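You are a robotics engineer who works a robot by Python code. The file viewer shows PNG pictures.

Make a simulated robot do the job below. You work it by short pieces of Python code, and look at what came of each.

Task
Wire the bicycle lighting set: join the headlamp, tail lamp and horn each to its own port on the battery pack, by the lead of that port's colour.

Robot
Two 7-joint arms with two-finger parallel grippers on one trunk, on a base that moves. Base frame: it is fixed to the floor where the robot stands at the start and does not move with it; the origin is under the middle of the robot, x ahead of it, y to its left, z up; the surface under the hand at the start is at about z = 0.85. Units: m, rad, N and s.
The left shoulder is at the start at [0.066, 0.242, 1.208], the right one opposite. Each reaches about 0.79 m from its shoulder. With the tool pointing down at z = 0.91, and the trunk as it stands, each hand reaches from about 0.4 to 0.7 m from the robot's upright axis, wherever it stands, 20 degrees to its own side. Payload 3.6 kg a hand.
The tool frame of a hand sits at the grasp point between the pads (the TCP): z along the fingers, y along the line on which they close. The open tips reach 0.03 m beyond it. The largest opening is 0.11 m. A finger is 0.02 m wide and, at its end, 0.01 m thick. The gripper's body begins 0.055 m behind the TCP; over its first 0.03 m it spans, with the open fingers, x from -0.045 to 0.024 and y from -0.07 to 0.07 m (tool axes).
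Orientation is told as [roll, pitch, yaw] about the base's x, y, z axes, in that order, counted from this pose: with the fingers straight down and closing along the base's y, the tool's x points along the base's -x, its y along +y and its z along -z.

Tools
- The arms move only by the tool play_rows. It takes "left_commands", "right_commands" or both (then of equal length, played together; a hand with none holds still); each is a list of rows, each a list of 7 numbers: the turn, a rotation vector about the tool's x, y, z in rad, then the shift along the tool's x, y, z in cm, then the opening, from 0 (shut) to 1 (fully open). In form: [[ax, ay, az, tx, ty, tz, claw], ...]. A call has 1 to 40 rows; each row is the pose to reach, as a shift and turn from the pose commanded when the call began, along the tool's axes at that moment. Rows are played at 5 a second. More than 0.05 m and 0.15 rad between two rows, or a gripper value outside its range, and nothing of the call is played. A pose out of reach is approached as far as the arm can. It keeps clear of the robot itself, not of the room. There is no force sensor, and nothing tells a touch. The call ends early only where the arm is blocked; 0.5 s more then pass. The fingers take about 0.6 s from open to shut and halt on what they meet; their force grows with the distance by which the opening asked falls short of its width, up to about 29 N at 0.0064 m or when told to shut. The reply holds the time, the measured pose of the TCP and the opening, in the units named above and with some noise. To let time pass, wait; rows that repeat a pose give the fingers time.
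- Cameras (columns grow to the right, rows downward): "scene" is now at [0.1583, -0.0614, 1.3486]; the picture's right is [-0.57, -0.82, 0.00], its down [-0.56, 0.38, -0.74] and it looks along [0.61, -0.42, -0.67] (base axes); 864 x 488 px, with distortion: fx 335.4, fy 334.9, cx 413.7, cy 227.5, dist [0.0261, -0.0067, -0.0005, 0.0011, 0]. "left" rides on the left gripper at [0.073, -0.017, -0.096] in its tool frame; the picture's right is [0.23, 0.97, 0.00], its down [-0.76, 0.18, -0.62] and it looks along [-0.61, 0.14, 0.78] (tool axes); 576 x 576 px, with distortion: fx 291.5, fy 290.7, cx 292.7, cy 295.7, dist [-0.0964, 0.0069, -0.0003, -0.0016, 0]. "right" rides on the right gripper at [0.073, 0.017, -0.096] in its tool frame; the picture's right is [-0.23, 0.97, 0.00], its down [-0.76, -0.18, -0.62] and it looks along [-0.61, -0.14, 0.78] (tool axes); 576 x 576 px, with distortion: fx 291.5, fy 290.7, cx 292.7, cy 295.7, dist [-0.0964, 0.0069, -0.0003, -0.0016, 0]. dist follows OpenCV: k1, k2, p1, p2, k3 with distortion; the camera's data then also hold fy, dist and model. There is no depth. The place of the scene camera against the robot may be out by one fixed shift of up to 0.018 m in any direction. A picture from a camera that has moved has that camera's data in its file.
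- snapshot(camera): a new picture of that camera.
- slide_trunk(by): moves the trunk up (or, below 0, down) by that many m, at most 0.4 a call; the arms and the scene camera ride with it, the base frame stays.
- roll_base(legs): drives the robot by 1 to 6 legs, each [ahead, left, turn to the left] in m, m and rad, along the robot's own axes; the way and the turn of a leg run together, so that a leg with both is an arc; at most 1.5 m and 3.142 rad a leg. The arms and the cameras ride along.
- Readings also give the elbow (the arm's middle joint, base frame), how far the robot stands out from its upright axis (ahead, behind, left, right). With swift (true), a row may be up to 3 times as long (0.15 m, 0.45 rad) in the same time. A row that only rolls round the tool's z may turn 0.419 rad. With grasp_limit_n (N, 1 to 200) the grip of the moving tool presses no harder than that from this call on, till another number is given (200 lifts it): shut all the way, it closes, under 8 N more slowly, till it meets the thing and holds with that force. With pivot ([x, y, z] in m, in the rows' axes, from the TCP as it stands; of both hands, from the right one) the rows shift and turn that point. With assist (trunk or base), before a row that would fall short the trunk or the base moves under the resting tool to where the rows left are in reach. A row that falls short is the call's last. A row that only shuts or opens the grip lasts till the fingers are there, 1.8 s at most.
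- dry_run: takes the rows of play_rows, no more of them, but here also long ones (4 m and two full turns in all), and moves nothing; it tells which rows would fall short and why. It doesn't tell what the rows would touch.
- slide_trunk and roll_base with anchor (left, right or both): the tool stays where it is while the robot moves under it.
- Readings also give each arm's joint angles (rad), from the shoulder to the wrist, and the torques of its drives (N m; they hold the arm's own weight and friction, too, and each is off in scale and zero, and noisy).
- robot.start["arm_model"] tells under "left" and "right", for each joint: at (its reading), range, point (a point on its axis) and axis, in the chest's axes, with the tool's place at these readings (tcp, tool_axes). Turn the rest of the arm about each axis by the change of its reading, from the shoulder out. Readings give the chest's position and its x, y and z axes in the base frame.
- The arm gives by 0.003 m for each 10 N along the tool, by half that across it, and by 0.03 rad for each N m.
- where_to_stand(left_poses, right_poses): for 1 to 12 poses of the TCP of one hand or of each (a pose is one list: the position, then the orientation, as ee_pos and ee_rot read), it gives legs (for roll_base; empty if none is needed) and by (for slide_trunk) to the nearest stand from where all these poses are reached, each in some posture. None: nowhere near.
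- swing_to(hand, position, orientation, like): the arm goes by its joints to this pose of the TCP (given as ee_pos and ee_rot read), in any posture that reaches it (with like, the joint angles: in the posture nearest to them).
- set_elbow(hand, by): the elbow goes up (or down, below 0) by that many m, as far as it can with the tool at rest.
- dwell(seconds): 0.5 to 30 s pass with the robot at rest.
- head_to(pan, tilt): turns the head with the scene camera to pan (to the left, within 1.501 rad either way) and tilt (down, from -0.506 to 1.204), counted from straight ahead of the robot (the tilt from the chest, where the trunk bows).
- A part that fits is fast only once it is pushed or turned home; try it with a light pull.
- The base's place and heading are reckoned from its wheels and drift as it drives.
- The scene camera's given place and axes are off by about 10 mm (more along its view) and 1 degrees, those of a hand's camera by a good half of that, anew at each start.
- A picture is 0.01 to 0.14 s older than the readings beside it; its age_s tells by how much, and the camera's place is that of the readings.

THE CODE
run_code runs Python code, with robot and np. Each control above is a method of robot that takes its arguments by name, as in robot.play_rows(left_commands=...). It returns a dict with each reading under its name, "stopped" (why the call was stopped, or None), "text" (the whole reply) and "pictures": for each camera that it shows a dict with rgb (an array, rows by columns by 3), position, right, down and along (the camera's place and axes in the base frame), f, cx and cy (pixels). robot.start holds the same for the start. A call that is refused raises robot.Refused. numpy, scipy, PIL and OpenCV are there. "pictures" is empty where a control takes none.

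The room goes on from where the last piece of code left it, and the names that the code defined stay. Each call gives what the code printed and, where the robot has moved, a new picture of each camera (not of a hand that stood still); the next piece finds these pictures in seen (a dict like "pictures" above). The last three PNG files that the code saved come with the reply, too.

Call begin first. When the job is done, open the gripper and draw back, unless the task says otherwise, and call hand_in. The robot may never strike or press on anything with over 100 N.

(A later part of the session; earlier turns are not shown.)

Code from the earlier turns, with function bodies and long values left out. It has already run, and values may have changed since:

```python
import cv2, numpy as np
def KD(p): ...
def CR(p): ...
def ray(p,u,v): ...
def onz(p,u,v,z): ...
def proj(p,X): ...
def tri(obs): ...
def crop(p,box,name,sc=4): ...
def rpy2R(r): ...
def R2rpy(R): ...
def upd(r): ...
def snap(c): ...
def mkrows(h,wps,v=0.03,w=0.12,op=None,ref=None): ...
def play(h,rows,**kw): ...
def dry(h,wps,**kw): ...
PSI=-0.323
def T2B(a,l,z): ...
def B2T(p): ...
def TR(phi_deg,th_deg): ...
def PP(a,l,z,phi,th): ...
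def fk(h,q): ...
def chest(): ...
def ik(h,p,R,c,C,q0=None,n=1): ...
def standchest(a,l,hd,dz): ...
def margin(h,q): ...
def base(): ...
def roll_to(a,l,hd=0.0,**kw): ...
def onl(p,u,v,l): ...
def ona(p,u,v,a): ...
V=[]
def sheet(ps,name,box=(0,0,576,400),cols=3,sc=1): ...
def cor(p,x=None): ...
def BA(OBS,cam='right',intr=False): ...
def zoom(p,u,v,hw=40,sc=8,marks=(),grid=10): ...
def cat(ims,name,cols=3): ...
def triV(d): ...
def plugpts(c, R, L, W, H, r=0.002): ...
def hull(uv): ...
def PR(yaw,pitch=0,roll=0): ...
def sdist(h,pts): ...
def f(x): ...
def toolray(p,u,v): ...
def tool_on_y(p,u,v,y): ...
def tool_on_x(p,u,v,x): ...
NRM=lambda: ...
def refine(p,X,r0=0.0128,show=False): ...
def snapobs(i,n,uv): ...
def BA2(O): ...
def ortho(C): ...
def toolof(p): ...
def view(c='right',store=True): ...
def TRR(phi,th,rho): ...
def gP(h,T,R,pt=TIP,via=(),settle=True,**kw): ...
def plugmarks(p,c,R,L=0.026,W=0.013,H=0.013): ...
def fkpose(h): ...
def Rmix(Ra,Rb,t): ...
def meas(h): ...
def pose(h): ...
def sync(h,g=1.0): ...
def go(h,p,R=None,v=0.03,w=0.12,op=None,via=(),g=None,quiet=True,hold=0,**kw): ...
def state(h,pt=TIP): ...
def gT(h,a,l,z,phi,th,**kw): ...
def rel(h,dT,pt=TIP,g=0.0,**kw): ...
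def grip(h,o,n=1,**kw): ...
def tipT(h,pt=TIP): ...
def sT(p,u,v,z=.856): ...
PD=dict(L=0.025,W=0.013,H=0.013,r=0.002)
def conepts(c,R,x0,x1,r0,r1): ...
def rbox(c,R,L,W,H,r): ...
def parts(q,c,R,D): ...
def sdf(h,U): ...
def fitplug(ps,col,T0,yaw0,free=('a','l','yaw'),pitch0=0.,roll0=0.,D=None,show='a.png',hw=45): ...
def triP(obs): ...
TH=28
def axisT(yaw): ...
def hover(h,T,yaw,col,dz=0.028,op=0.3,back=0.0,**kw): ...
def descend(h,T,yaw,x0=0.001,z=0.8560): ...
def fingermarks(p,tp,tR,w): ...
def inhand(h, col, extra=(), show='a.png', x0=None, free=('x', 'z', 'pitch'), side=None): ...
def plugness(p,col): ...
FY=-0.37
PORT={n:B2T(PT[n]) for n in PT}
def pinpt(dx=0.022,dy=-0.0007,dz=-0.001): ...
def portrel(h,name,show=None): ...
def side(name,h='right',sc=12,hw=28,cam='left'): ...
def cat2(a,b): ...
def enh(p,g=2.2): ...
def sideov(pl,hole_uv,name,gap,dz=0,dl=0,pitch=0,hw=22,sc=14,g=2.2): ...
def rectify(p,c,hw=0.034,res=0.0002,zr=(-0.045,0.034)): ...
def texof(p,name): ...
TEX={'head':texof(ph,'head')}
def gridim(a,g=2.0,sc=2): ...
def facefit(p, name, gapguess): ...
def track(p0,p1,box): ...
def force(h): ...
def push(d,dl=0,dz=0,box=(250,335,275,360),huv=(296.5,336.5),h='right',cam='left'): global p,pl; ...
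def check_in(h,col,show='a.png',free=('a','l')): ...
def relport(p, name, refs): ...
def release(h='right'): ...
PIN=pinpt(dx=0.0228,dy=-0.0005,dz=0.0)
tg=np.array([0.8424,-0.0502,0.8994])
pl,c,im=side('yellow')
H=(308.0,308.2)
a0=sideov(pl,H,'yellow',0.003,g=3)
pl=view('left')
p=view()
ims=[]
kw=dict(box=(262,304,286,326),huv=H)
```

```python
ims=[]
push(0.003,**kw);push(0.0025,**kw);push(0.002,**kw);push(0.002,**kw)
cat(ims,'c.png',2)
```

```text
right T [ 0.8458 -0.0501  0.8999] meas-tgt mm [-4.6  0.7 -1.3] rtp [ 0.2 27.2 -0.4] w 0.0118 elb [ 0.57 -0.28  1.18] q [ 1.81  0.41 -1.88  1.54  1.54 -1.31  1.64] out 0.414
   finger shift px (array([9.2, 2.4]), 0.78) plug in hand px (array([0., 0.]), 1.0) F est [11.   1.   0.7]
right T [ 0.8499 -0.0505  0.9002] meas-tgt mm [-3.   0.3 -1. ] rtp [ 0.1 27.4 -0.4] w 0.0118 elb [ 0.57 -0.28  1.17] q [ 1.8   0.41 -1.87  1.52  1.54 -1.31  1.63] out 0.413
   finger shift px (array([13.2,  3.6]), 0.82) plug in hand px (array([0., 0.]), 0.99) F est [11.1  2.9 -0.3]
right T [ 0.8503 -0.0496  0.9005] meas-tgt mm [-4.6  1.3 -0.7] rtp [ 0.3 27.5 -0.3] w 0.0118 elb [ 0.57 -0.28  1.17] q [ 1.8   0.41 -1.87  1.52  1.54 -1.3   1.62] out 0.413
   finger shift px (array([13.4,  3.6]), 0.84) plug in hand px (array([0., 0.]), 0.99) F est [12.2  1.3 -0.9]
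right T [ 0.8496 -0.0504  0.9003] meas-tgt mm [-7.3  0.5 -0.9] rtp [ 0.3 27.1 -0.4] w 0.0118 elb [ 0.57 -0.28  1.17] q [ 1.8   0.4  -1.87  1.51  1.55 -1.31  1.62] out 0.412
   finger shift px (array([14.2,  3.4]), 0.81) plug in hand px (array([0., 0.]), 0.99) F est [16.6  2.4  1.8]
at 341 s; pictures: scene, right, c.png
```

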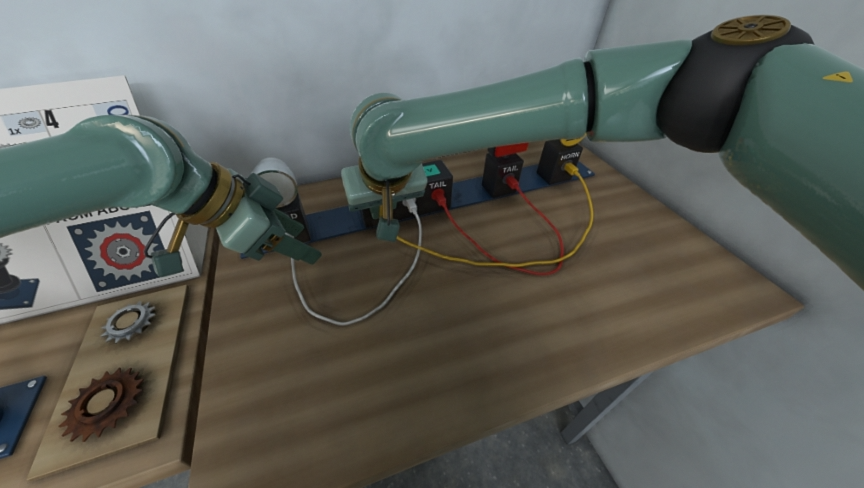

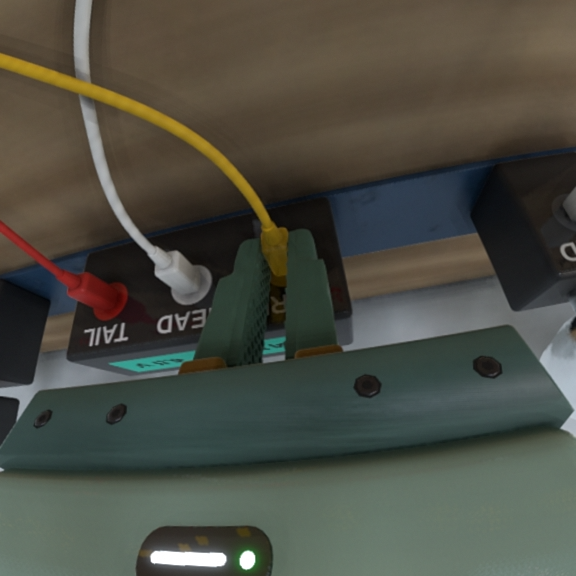

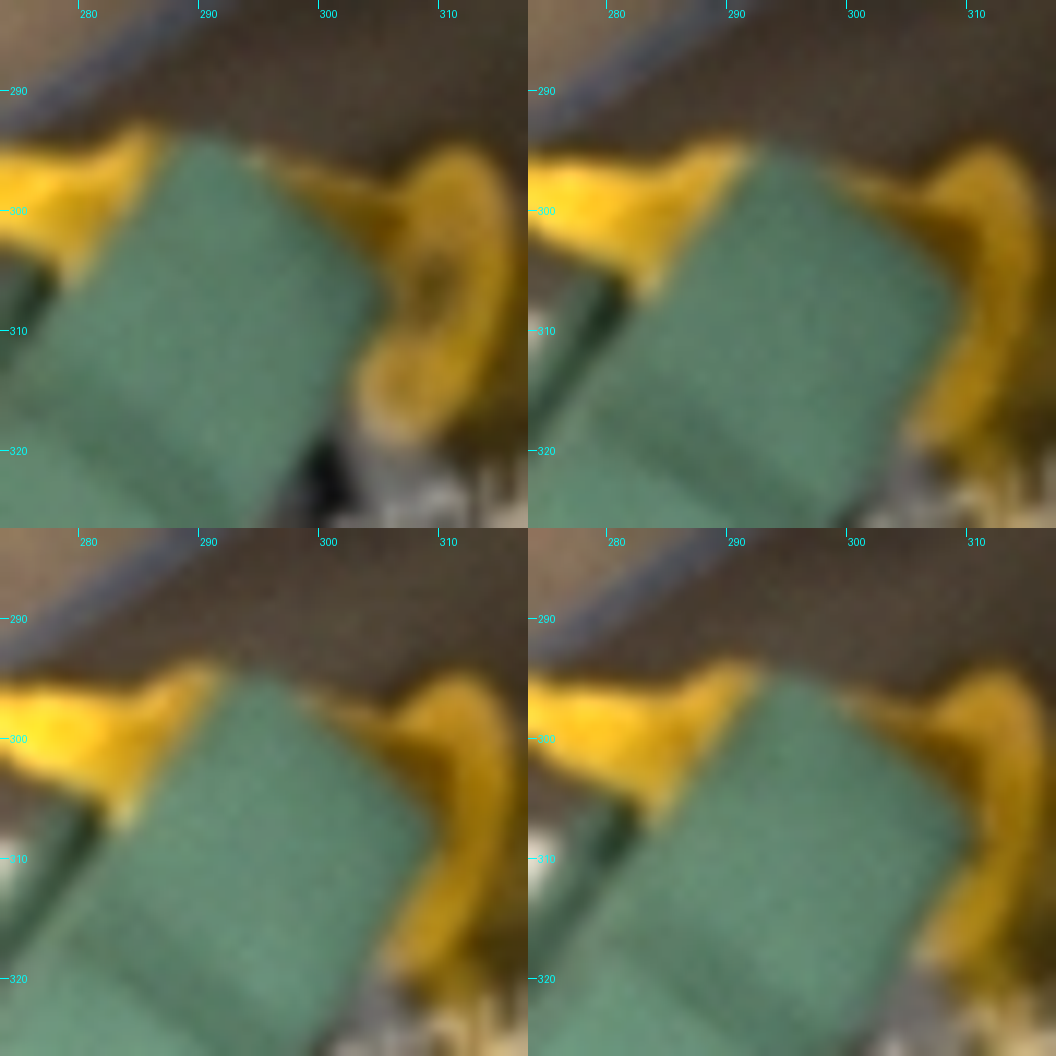

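```python
push(-0.0065,dz=-0.0004,**kw);push(-0.002,**kw);push(0.0025,**kw)
release()
pl=view('left')
cat([zoom(enh(pl,2),H[0]-14,H[1]-3,26,10),sideov(pl,H,'yellow',-0.009,hw=26,sc=10,g=2)],'a.png')
gT('left',0.56,0.36,1.15,-30,15,op=1.0,v=0.025,via=[((0.74,0.11,1.03),TR(-74,33))])
upd(robot.dwell(seconds=3))
ims=[]
def seat(p,n):
    q=cor(p);c,uv,rad,inl=refine(p,T2B(*PORT[n]));R=PR(PSI+np.radians(FY));cen=c-R@[0.013,0,0]
    print(n,'ring',B2T(c),round(inl,2));return zoom(enh(p,1.6),*proj(q,cen),32,8,[parts(q,cen,R,PD)[0]],grid=0)
for (a,l,z,phi,th),ns in [((0.79,0.07,1.0,35,5),['head']),((0.80,-0.10,0.99,20,3),['yellow','white','red']),((0.785,-0.36,1.0,5,5),['tail','horn'])]:
    gT('right',a,l,z,phi,th,op=1.0,v=0.025);p=view();ims+=[seat(p,n) for n in ns]
cat(ims,'b.png')
```

```text
right T [ 0.8501 -0.0497  0.9004] meas-tgt mm [-0.3  1.1 -0.4] rtp [ 0.3 27.8 -0.4] w 0.0118 elb [ 0.57 -0.28  1.17] q [ 1.8   0.41 -1.87  1.53  1.52 -1.3   1.64] out 0.414
   finger shift px (array([12. ,  3.8]), 0.85) plug in hand px (array([0., 0.]), 1.0) F est [1.9 0.6 1.4]
right T [ 0.85   -0.0499  0.9004] meas-tgt mm [ 1.6  0.9 -0.4] rtp [ 0.2 28.3 -0.4] w 0.0118 elb [ 0.57 -0.28  1.17] q [ 1.8   0.42 -1.87  1.54  1.51 -1.3   1.65] out 0.414
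   finger shift px (array([11.8,  3.8]), 0.85) plug in hand px (array([0., 0.]), 0.99) F est [-4.4 -0.2  0. ]
right T [ 0.8499 -0.05    0.9007] meas-tgt mm [-1.   0.8 -0.1] rtp [ 0.4 28.  -0.4] w 0.0118 elb [ 0.57 -0.28  1.17] q [ 1.8   0.41 -1.87  1.53  1.52 -1.3   1.64] out 0.414
   finger shift px (array([12.6,  3.4]), 0.84) plug in hand px (array([0., 0.]), 0.99) F est [ 1.7 -0.  -1.3]
width 0.0311
right T [ 0.7989 -0.0492  0.9553] meas-tgt mm [ 0.8  1.  -0.5] rtp [ 0.3 28.  -0.4] w 0.0311 elb [ 0.56 -0.3   1.2 ] q [ 1.92  0.47 -1.85  1.7   1.64 -1.42  1.73] out 0.427
left T [0.563  0.361  1.1476] meas-tgt mm [ 3.   1.  -2.4] rtp [ -0.3  15.2 -30.1] w 0.1098 elb [0.35 0.6  1.23] q [ 2.62  1.34 -1.86  2.27  2.65 -2.    1.11] out 0.426
right T [0.7908 0.07   1.0002] meas-tgt mm [0.8 0.  0.2] rtp [-0.1  4.6 34.8] w 0.1102 elb [ 0.58 -0.15  1.2 ] q [ 1.86  0.   -1.69  0.96  2.25 -1.76  0.88] out 0.302
head ring [0.8426 0.1049 0.8968] 0.56
right T [ 0.8    -0.098   0.9877] meas-tgt mm [ 0.   2.  -2.3] rtp [ 0.3  3.1 19.9] w 0.1102 elb [ 0.57 -0.29  1.19] q [ 1.86  0.43 -1.72  1.24  2.23 -1.76  0.98] out 0.417
yellow ring [ 0.8425 -0.0496  0.8991] 0.79
white ring [ 0.8421 -0.1048  0.8993] 0.81
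red ring [ 0.8421 -0.1599  0.8989] 0.75
right T [ 0.7839 -0.3605  0.9982] meas-tgt mm [-1.1 -0.5 -1.8] rtp [-0.1  5.3  5.2] w 0.1102 elb [ 0.48 -0.41  1.19] q [ 1.89  0.92 -1.73  1.22  2.2  -1.77  0.74] out 0.539
tail ring [ 0.8406 -0.3055  0.901 ] 0.77
horn ring [ 0.8403 -0.4347  0.901 ] 0.71
at 361 s; pictures: scene, right, left, a.png, b.png
```

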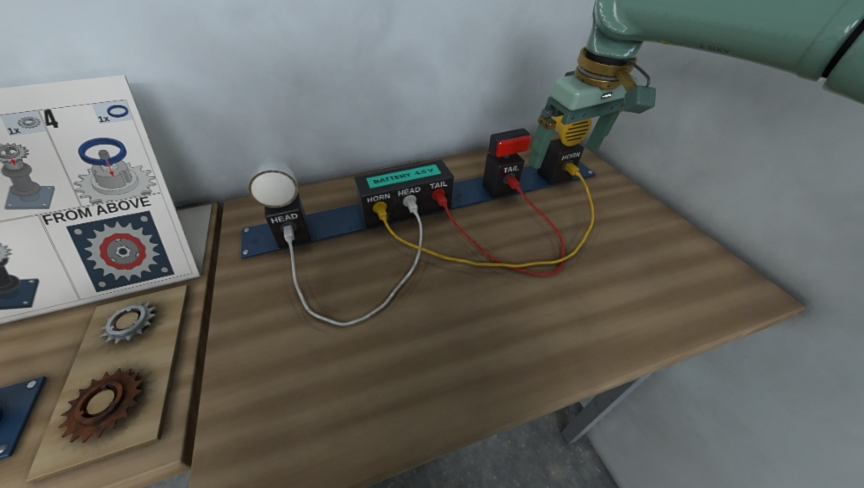

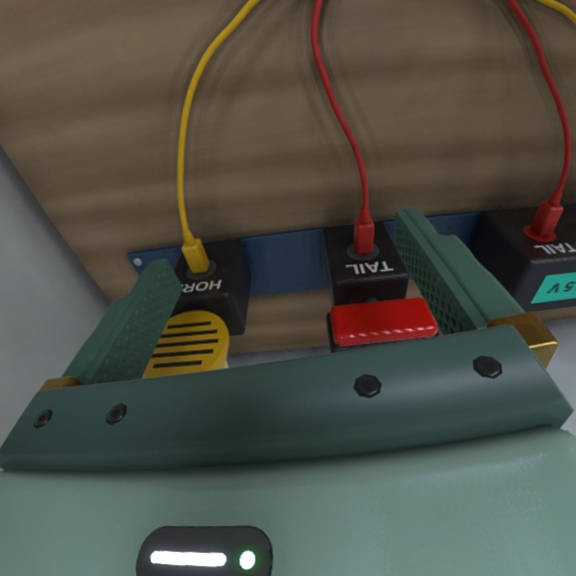

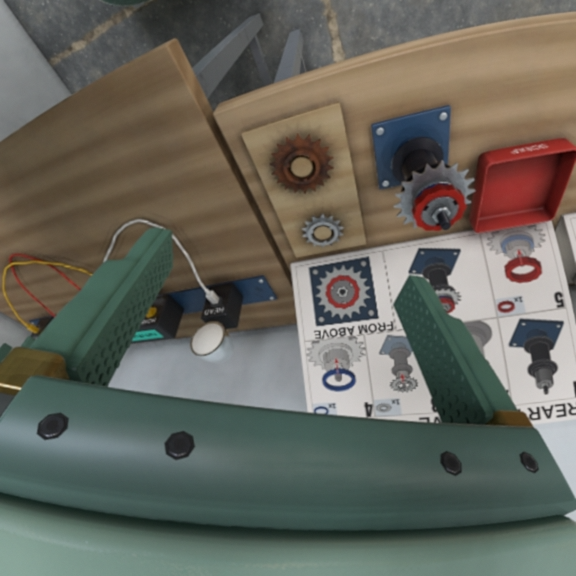

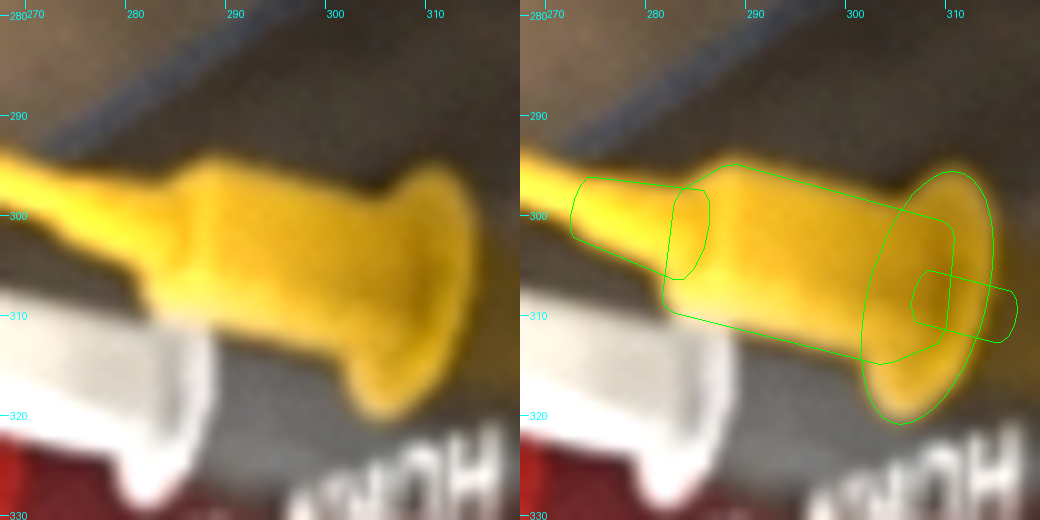

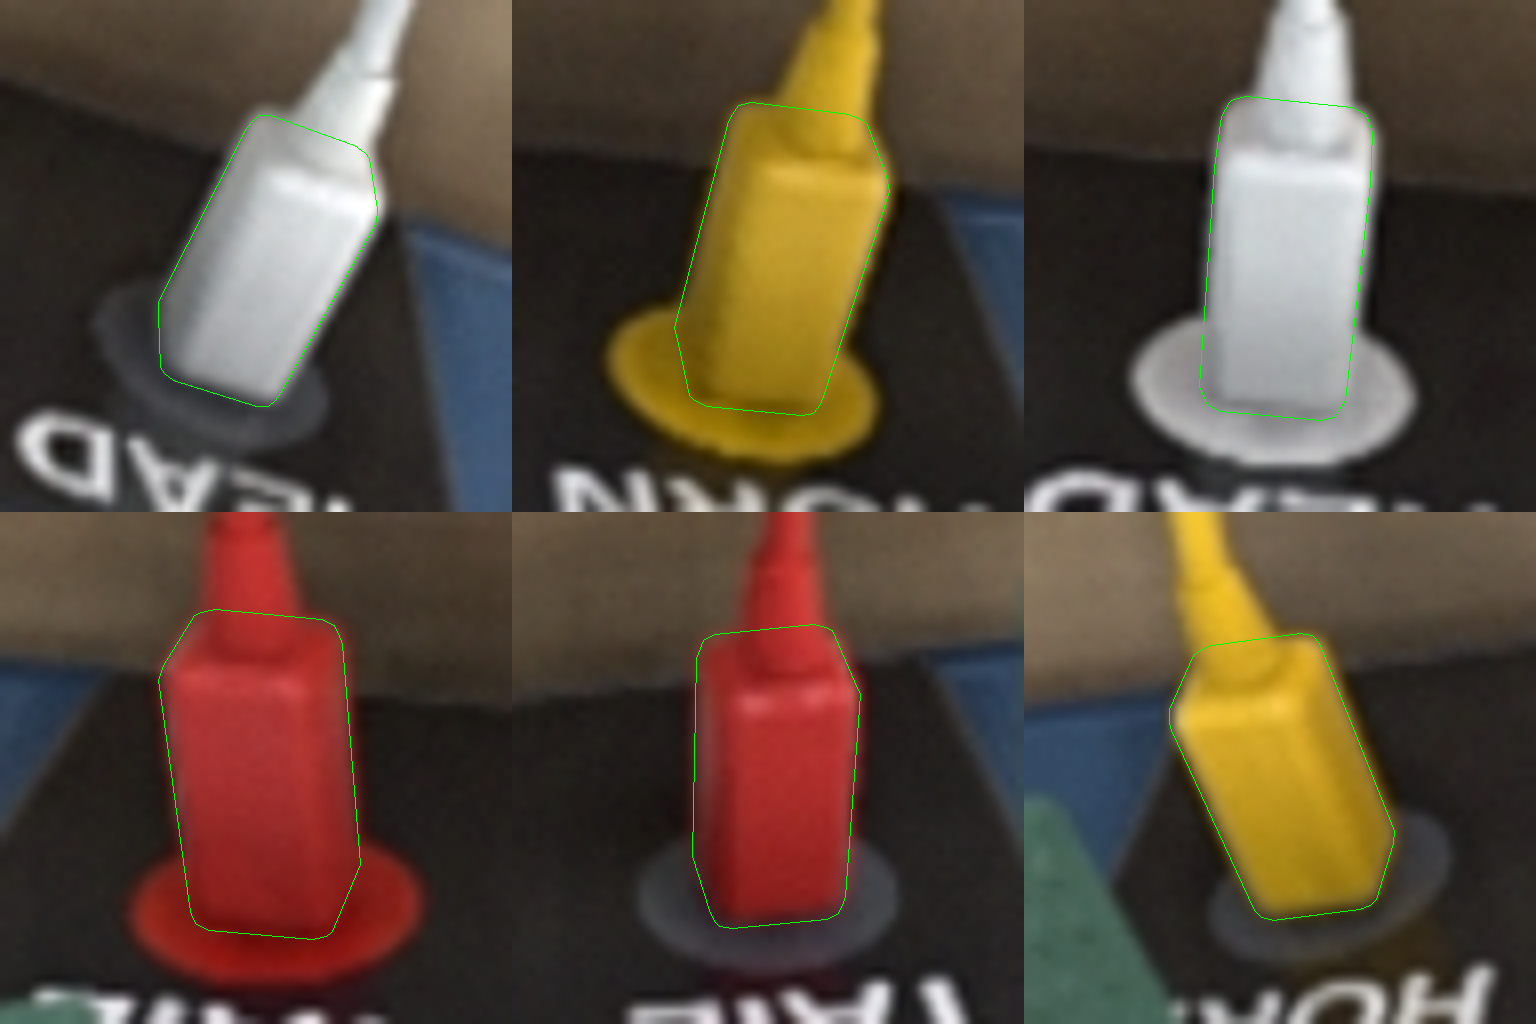

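```python
gT('right',0.62,-0.30,1.16,0,15,op=1.0,v=0.025,via=[((0.74,-0.35,1.06),TR(3,8))])
upd(robot.dwell(seconds=4))
ps=view('scene');crop(ps,(220,90,640,350),'a.png',4)
```

```text
right T [ 0.6208 -0.301   1.1601] meas-tgt mm [ 0.8 -1.   0.1] rtp [ 0.1 15.   0.1] w 0.1102 elb [ 0.37 -0.47  1.23] q [ 2.41  1.28 -1.7   2.01  2.55 -2.17  1.5 ] out 0.6
at 368 s; pictures: scene, right, a.png
```

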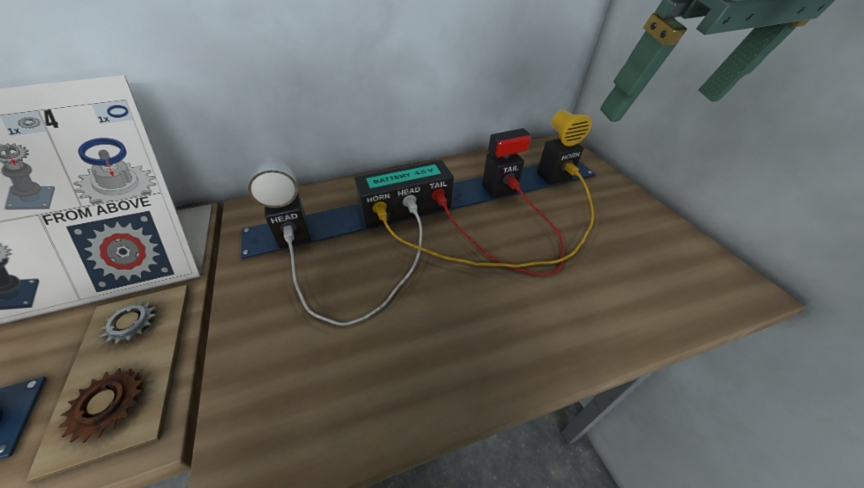

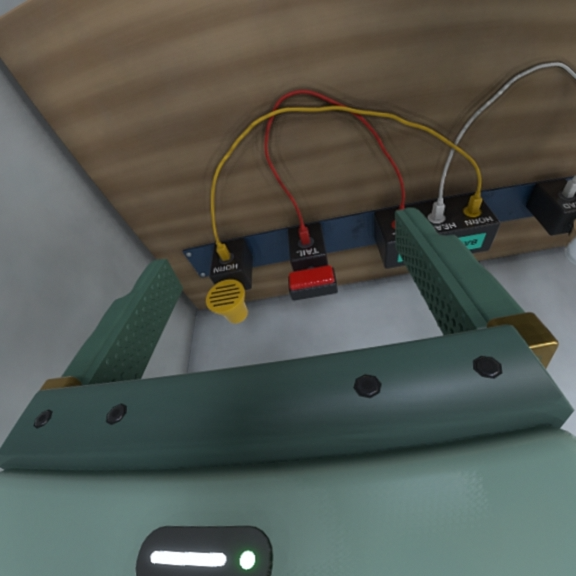

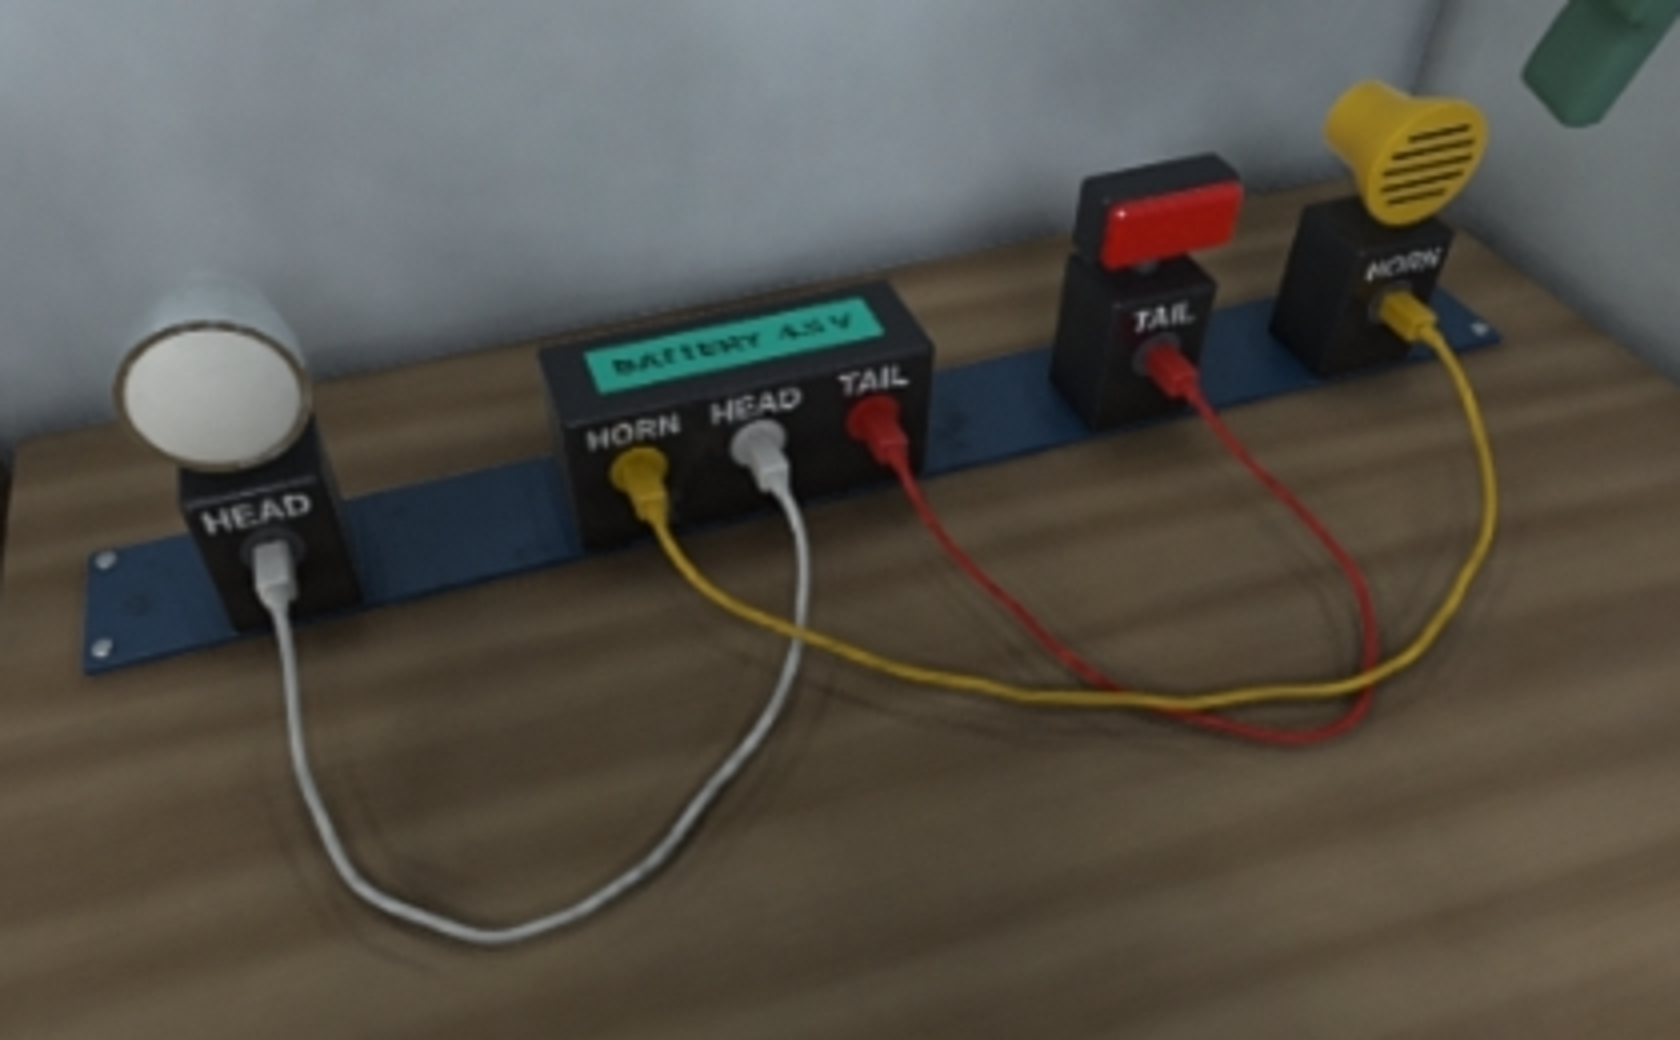

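Request:
hand_in()

```text
Handed in.
```

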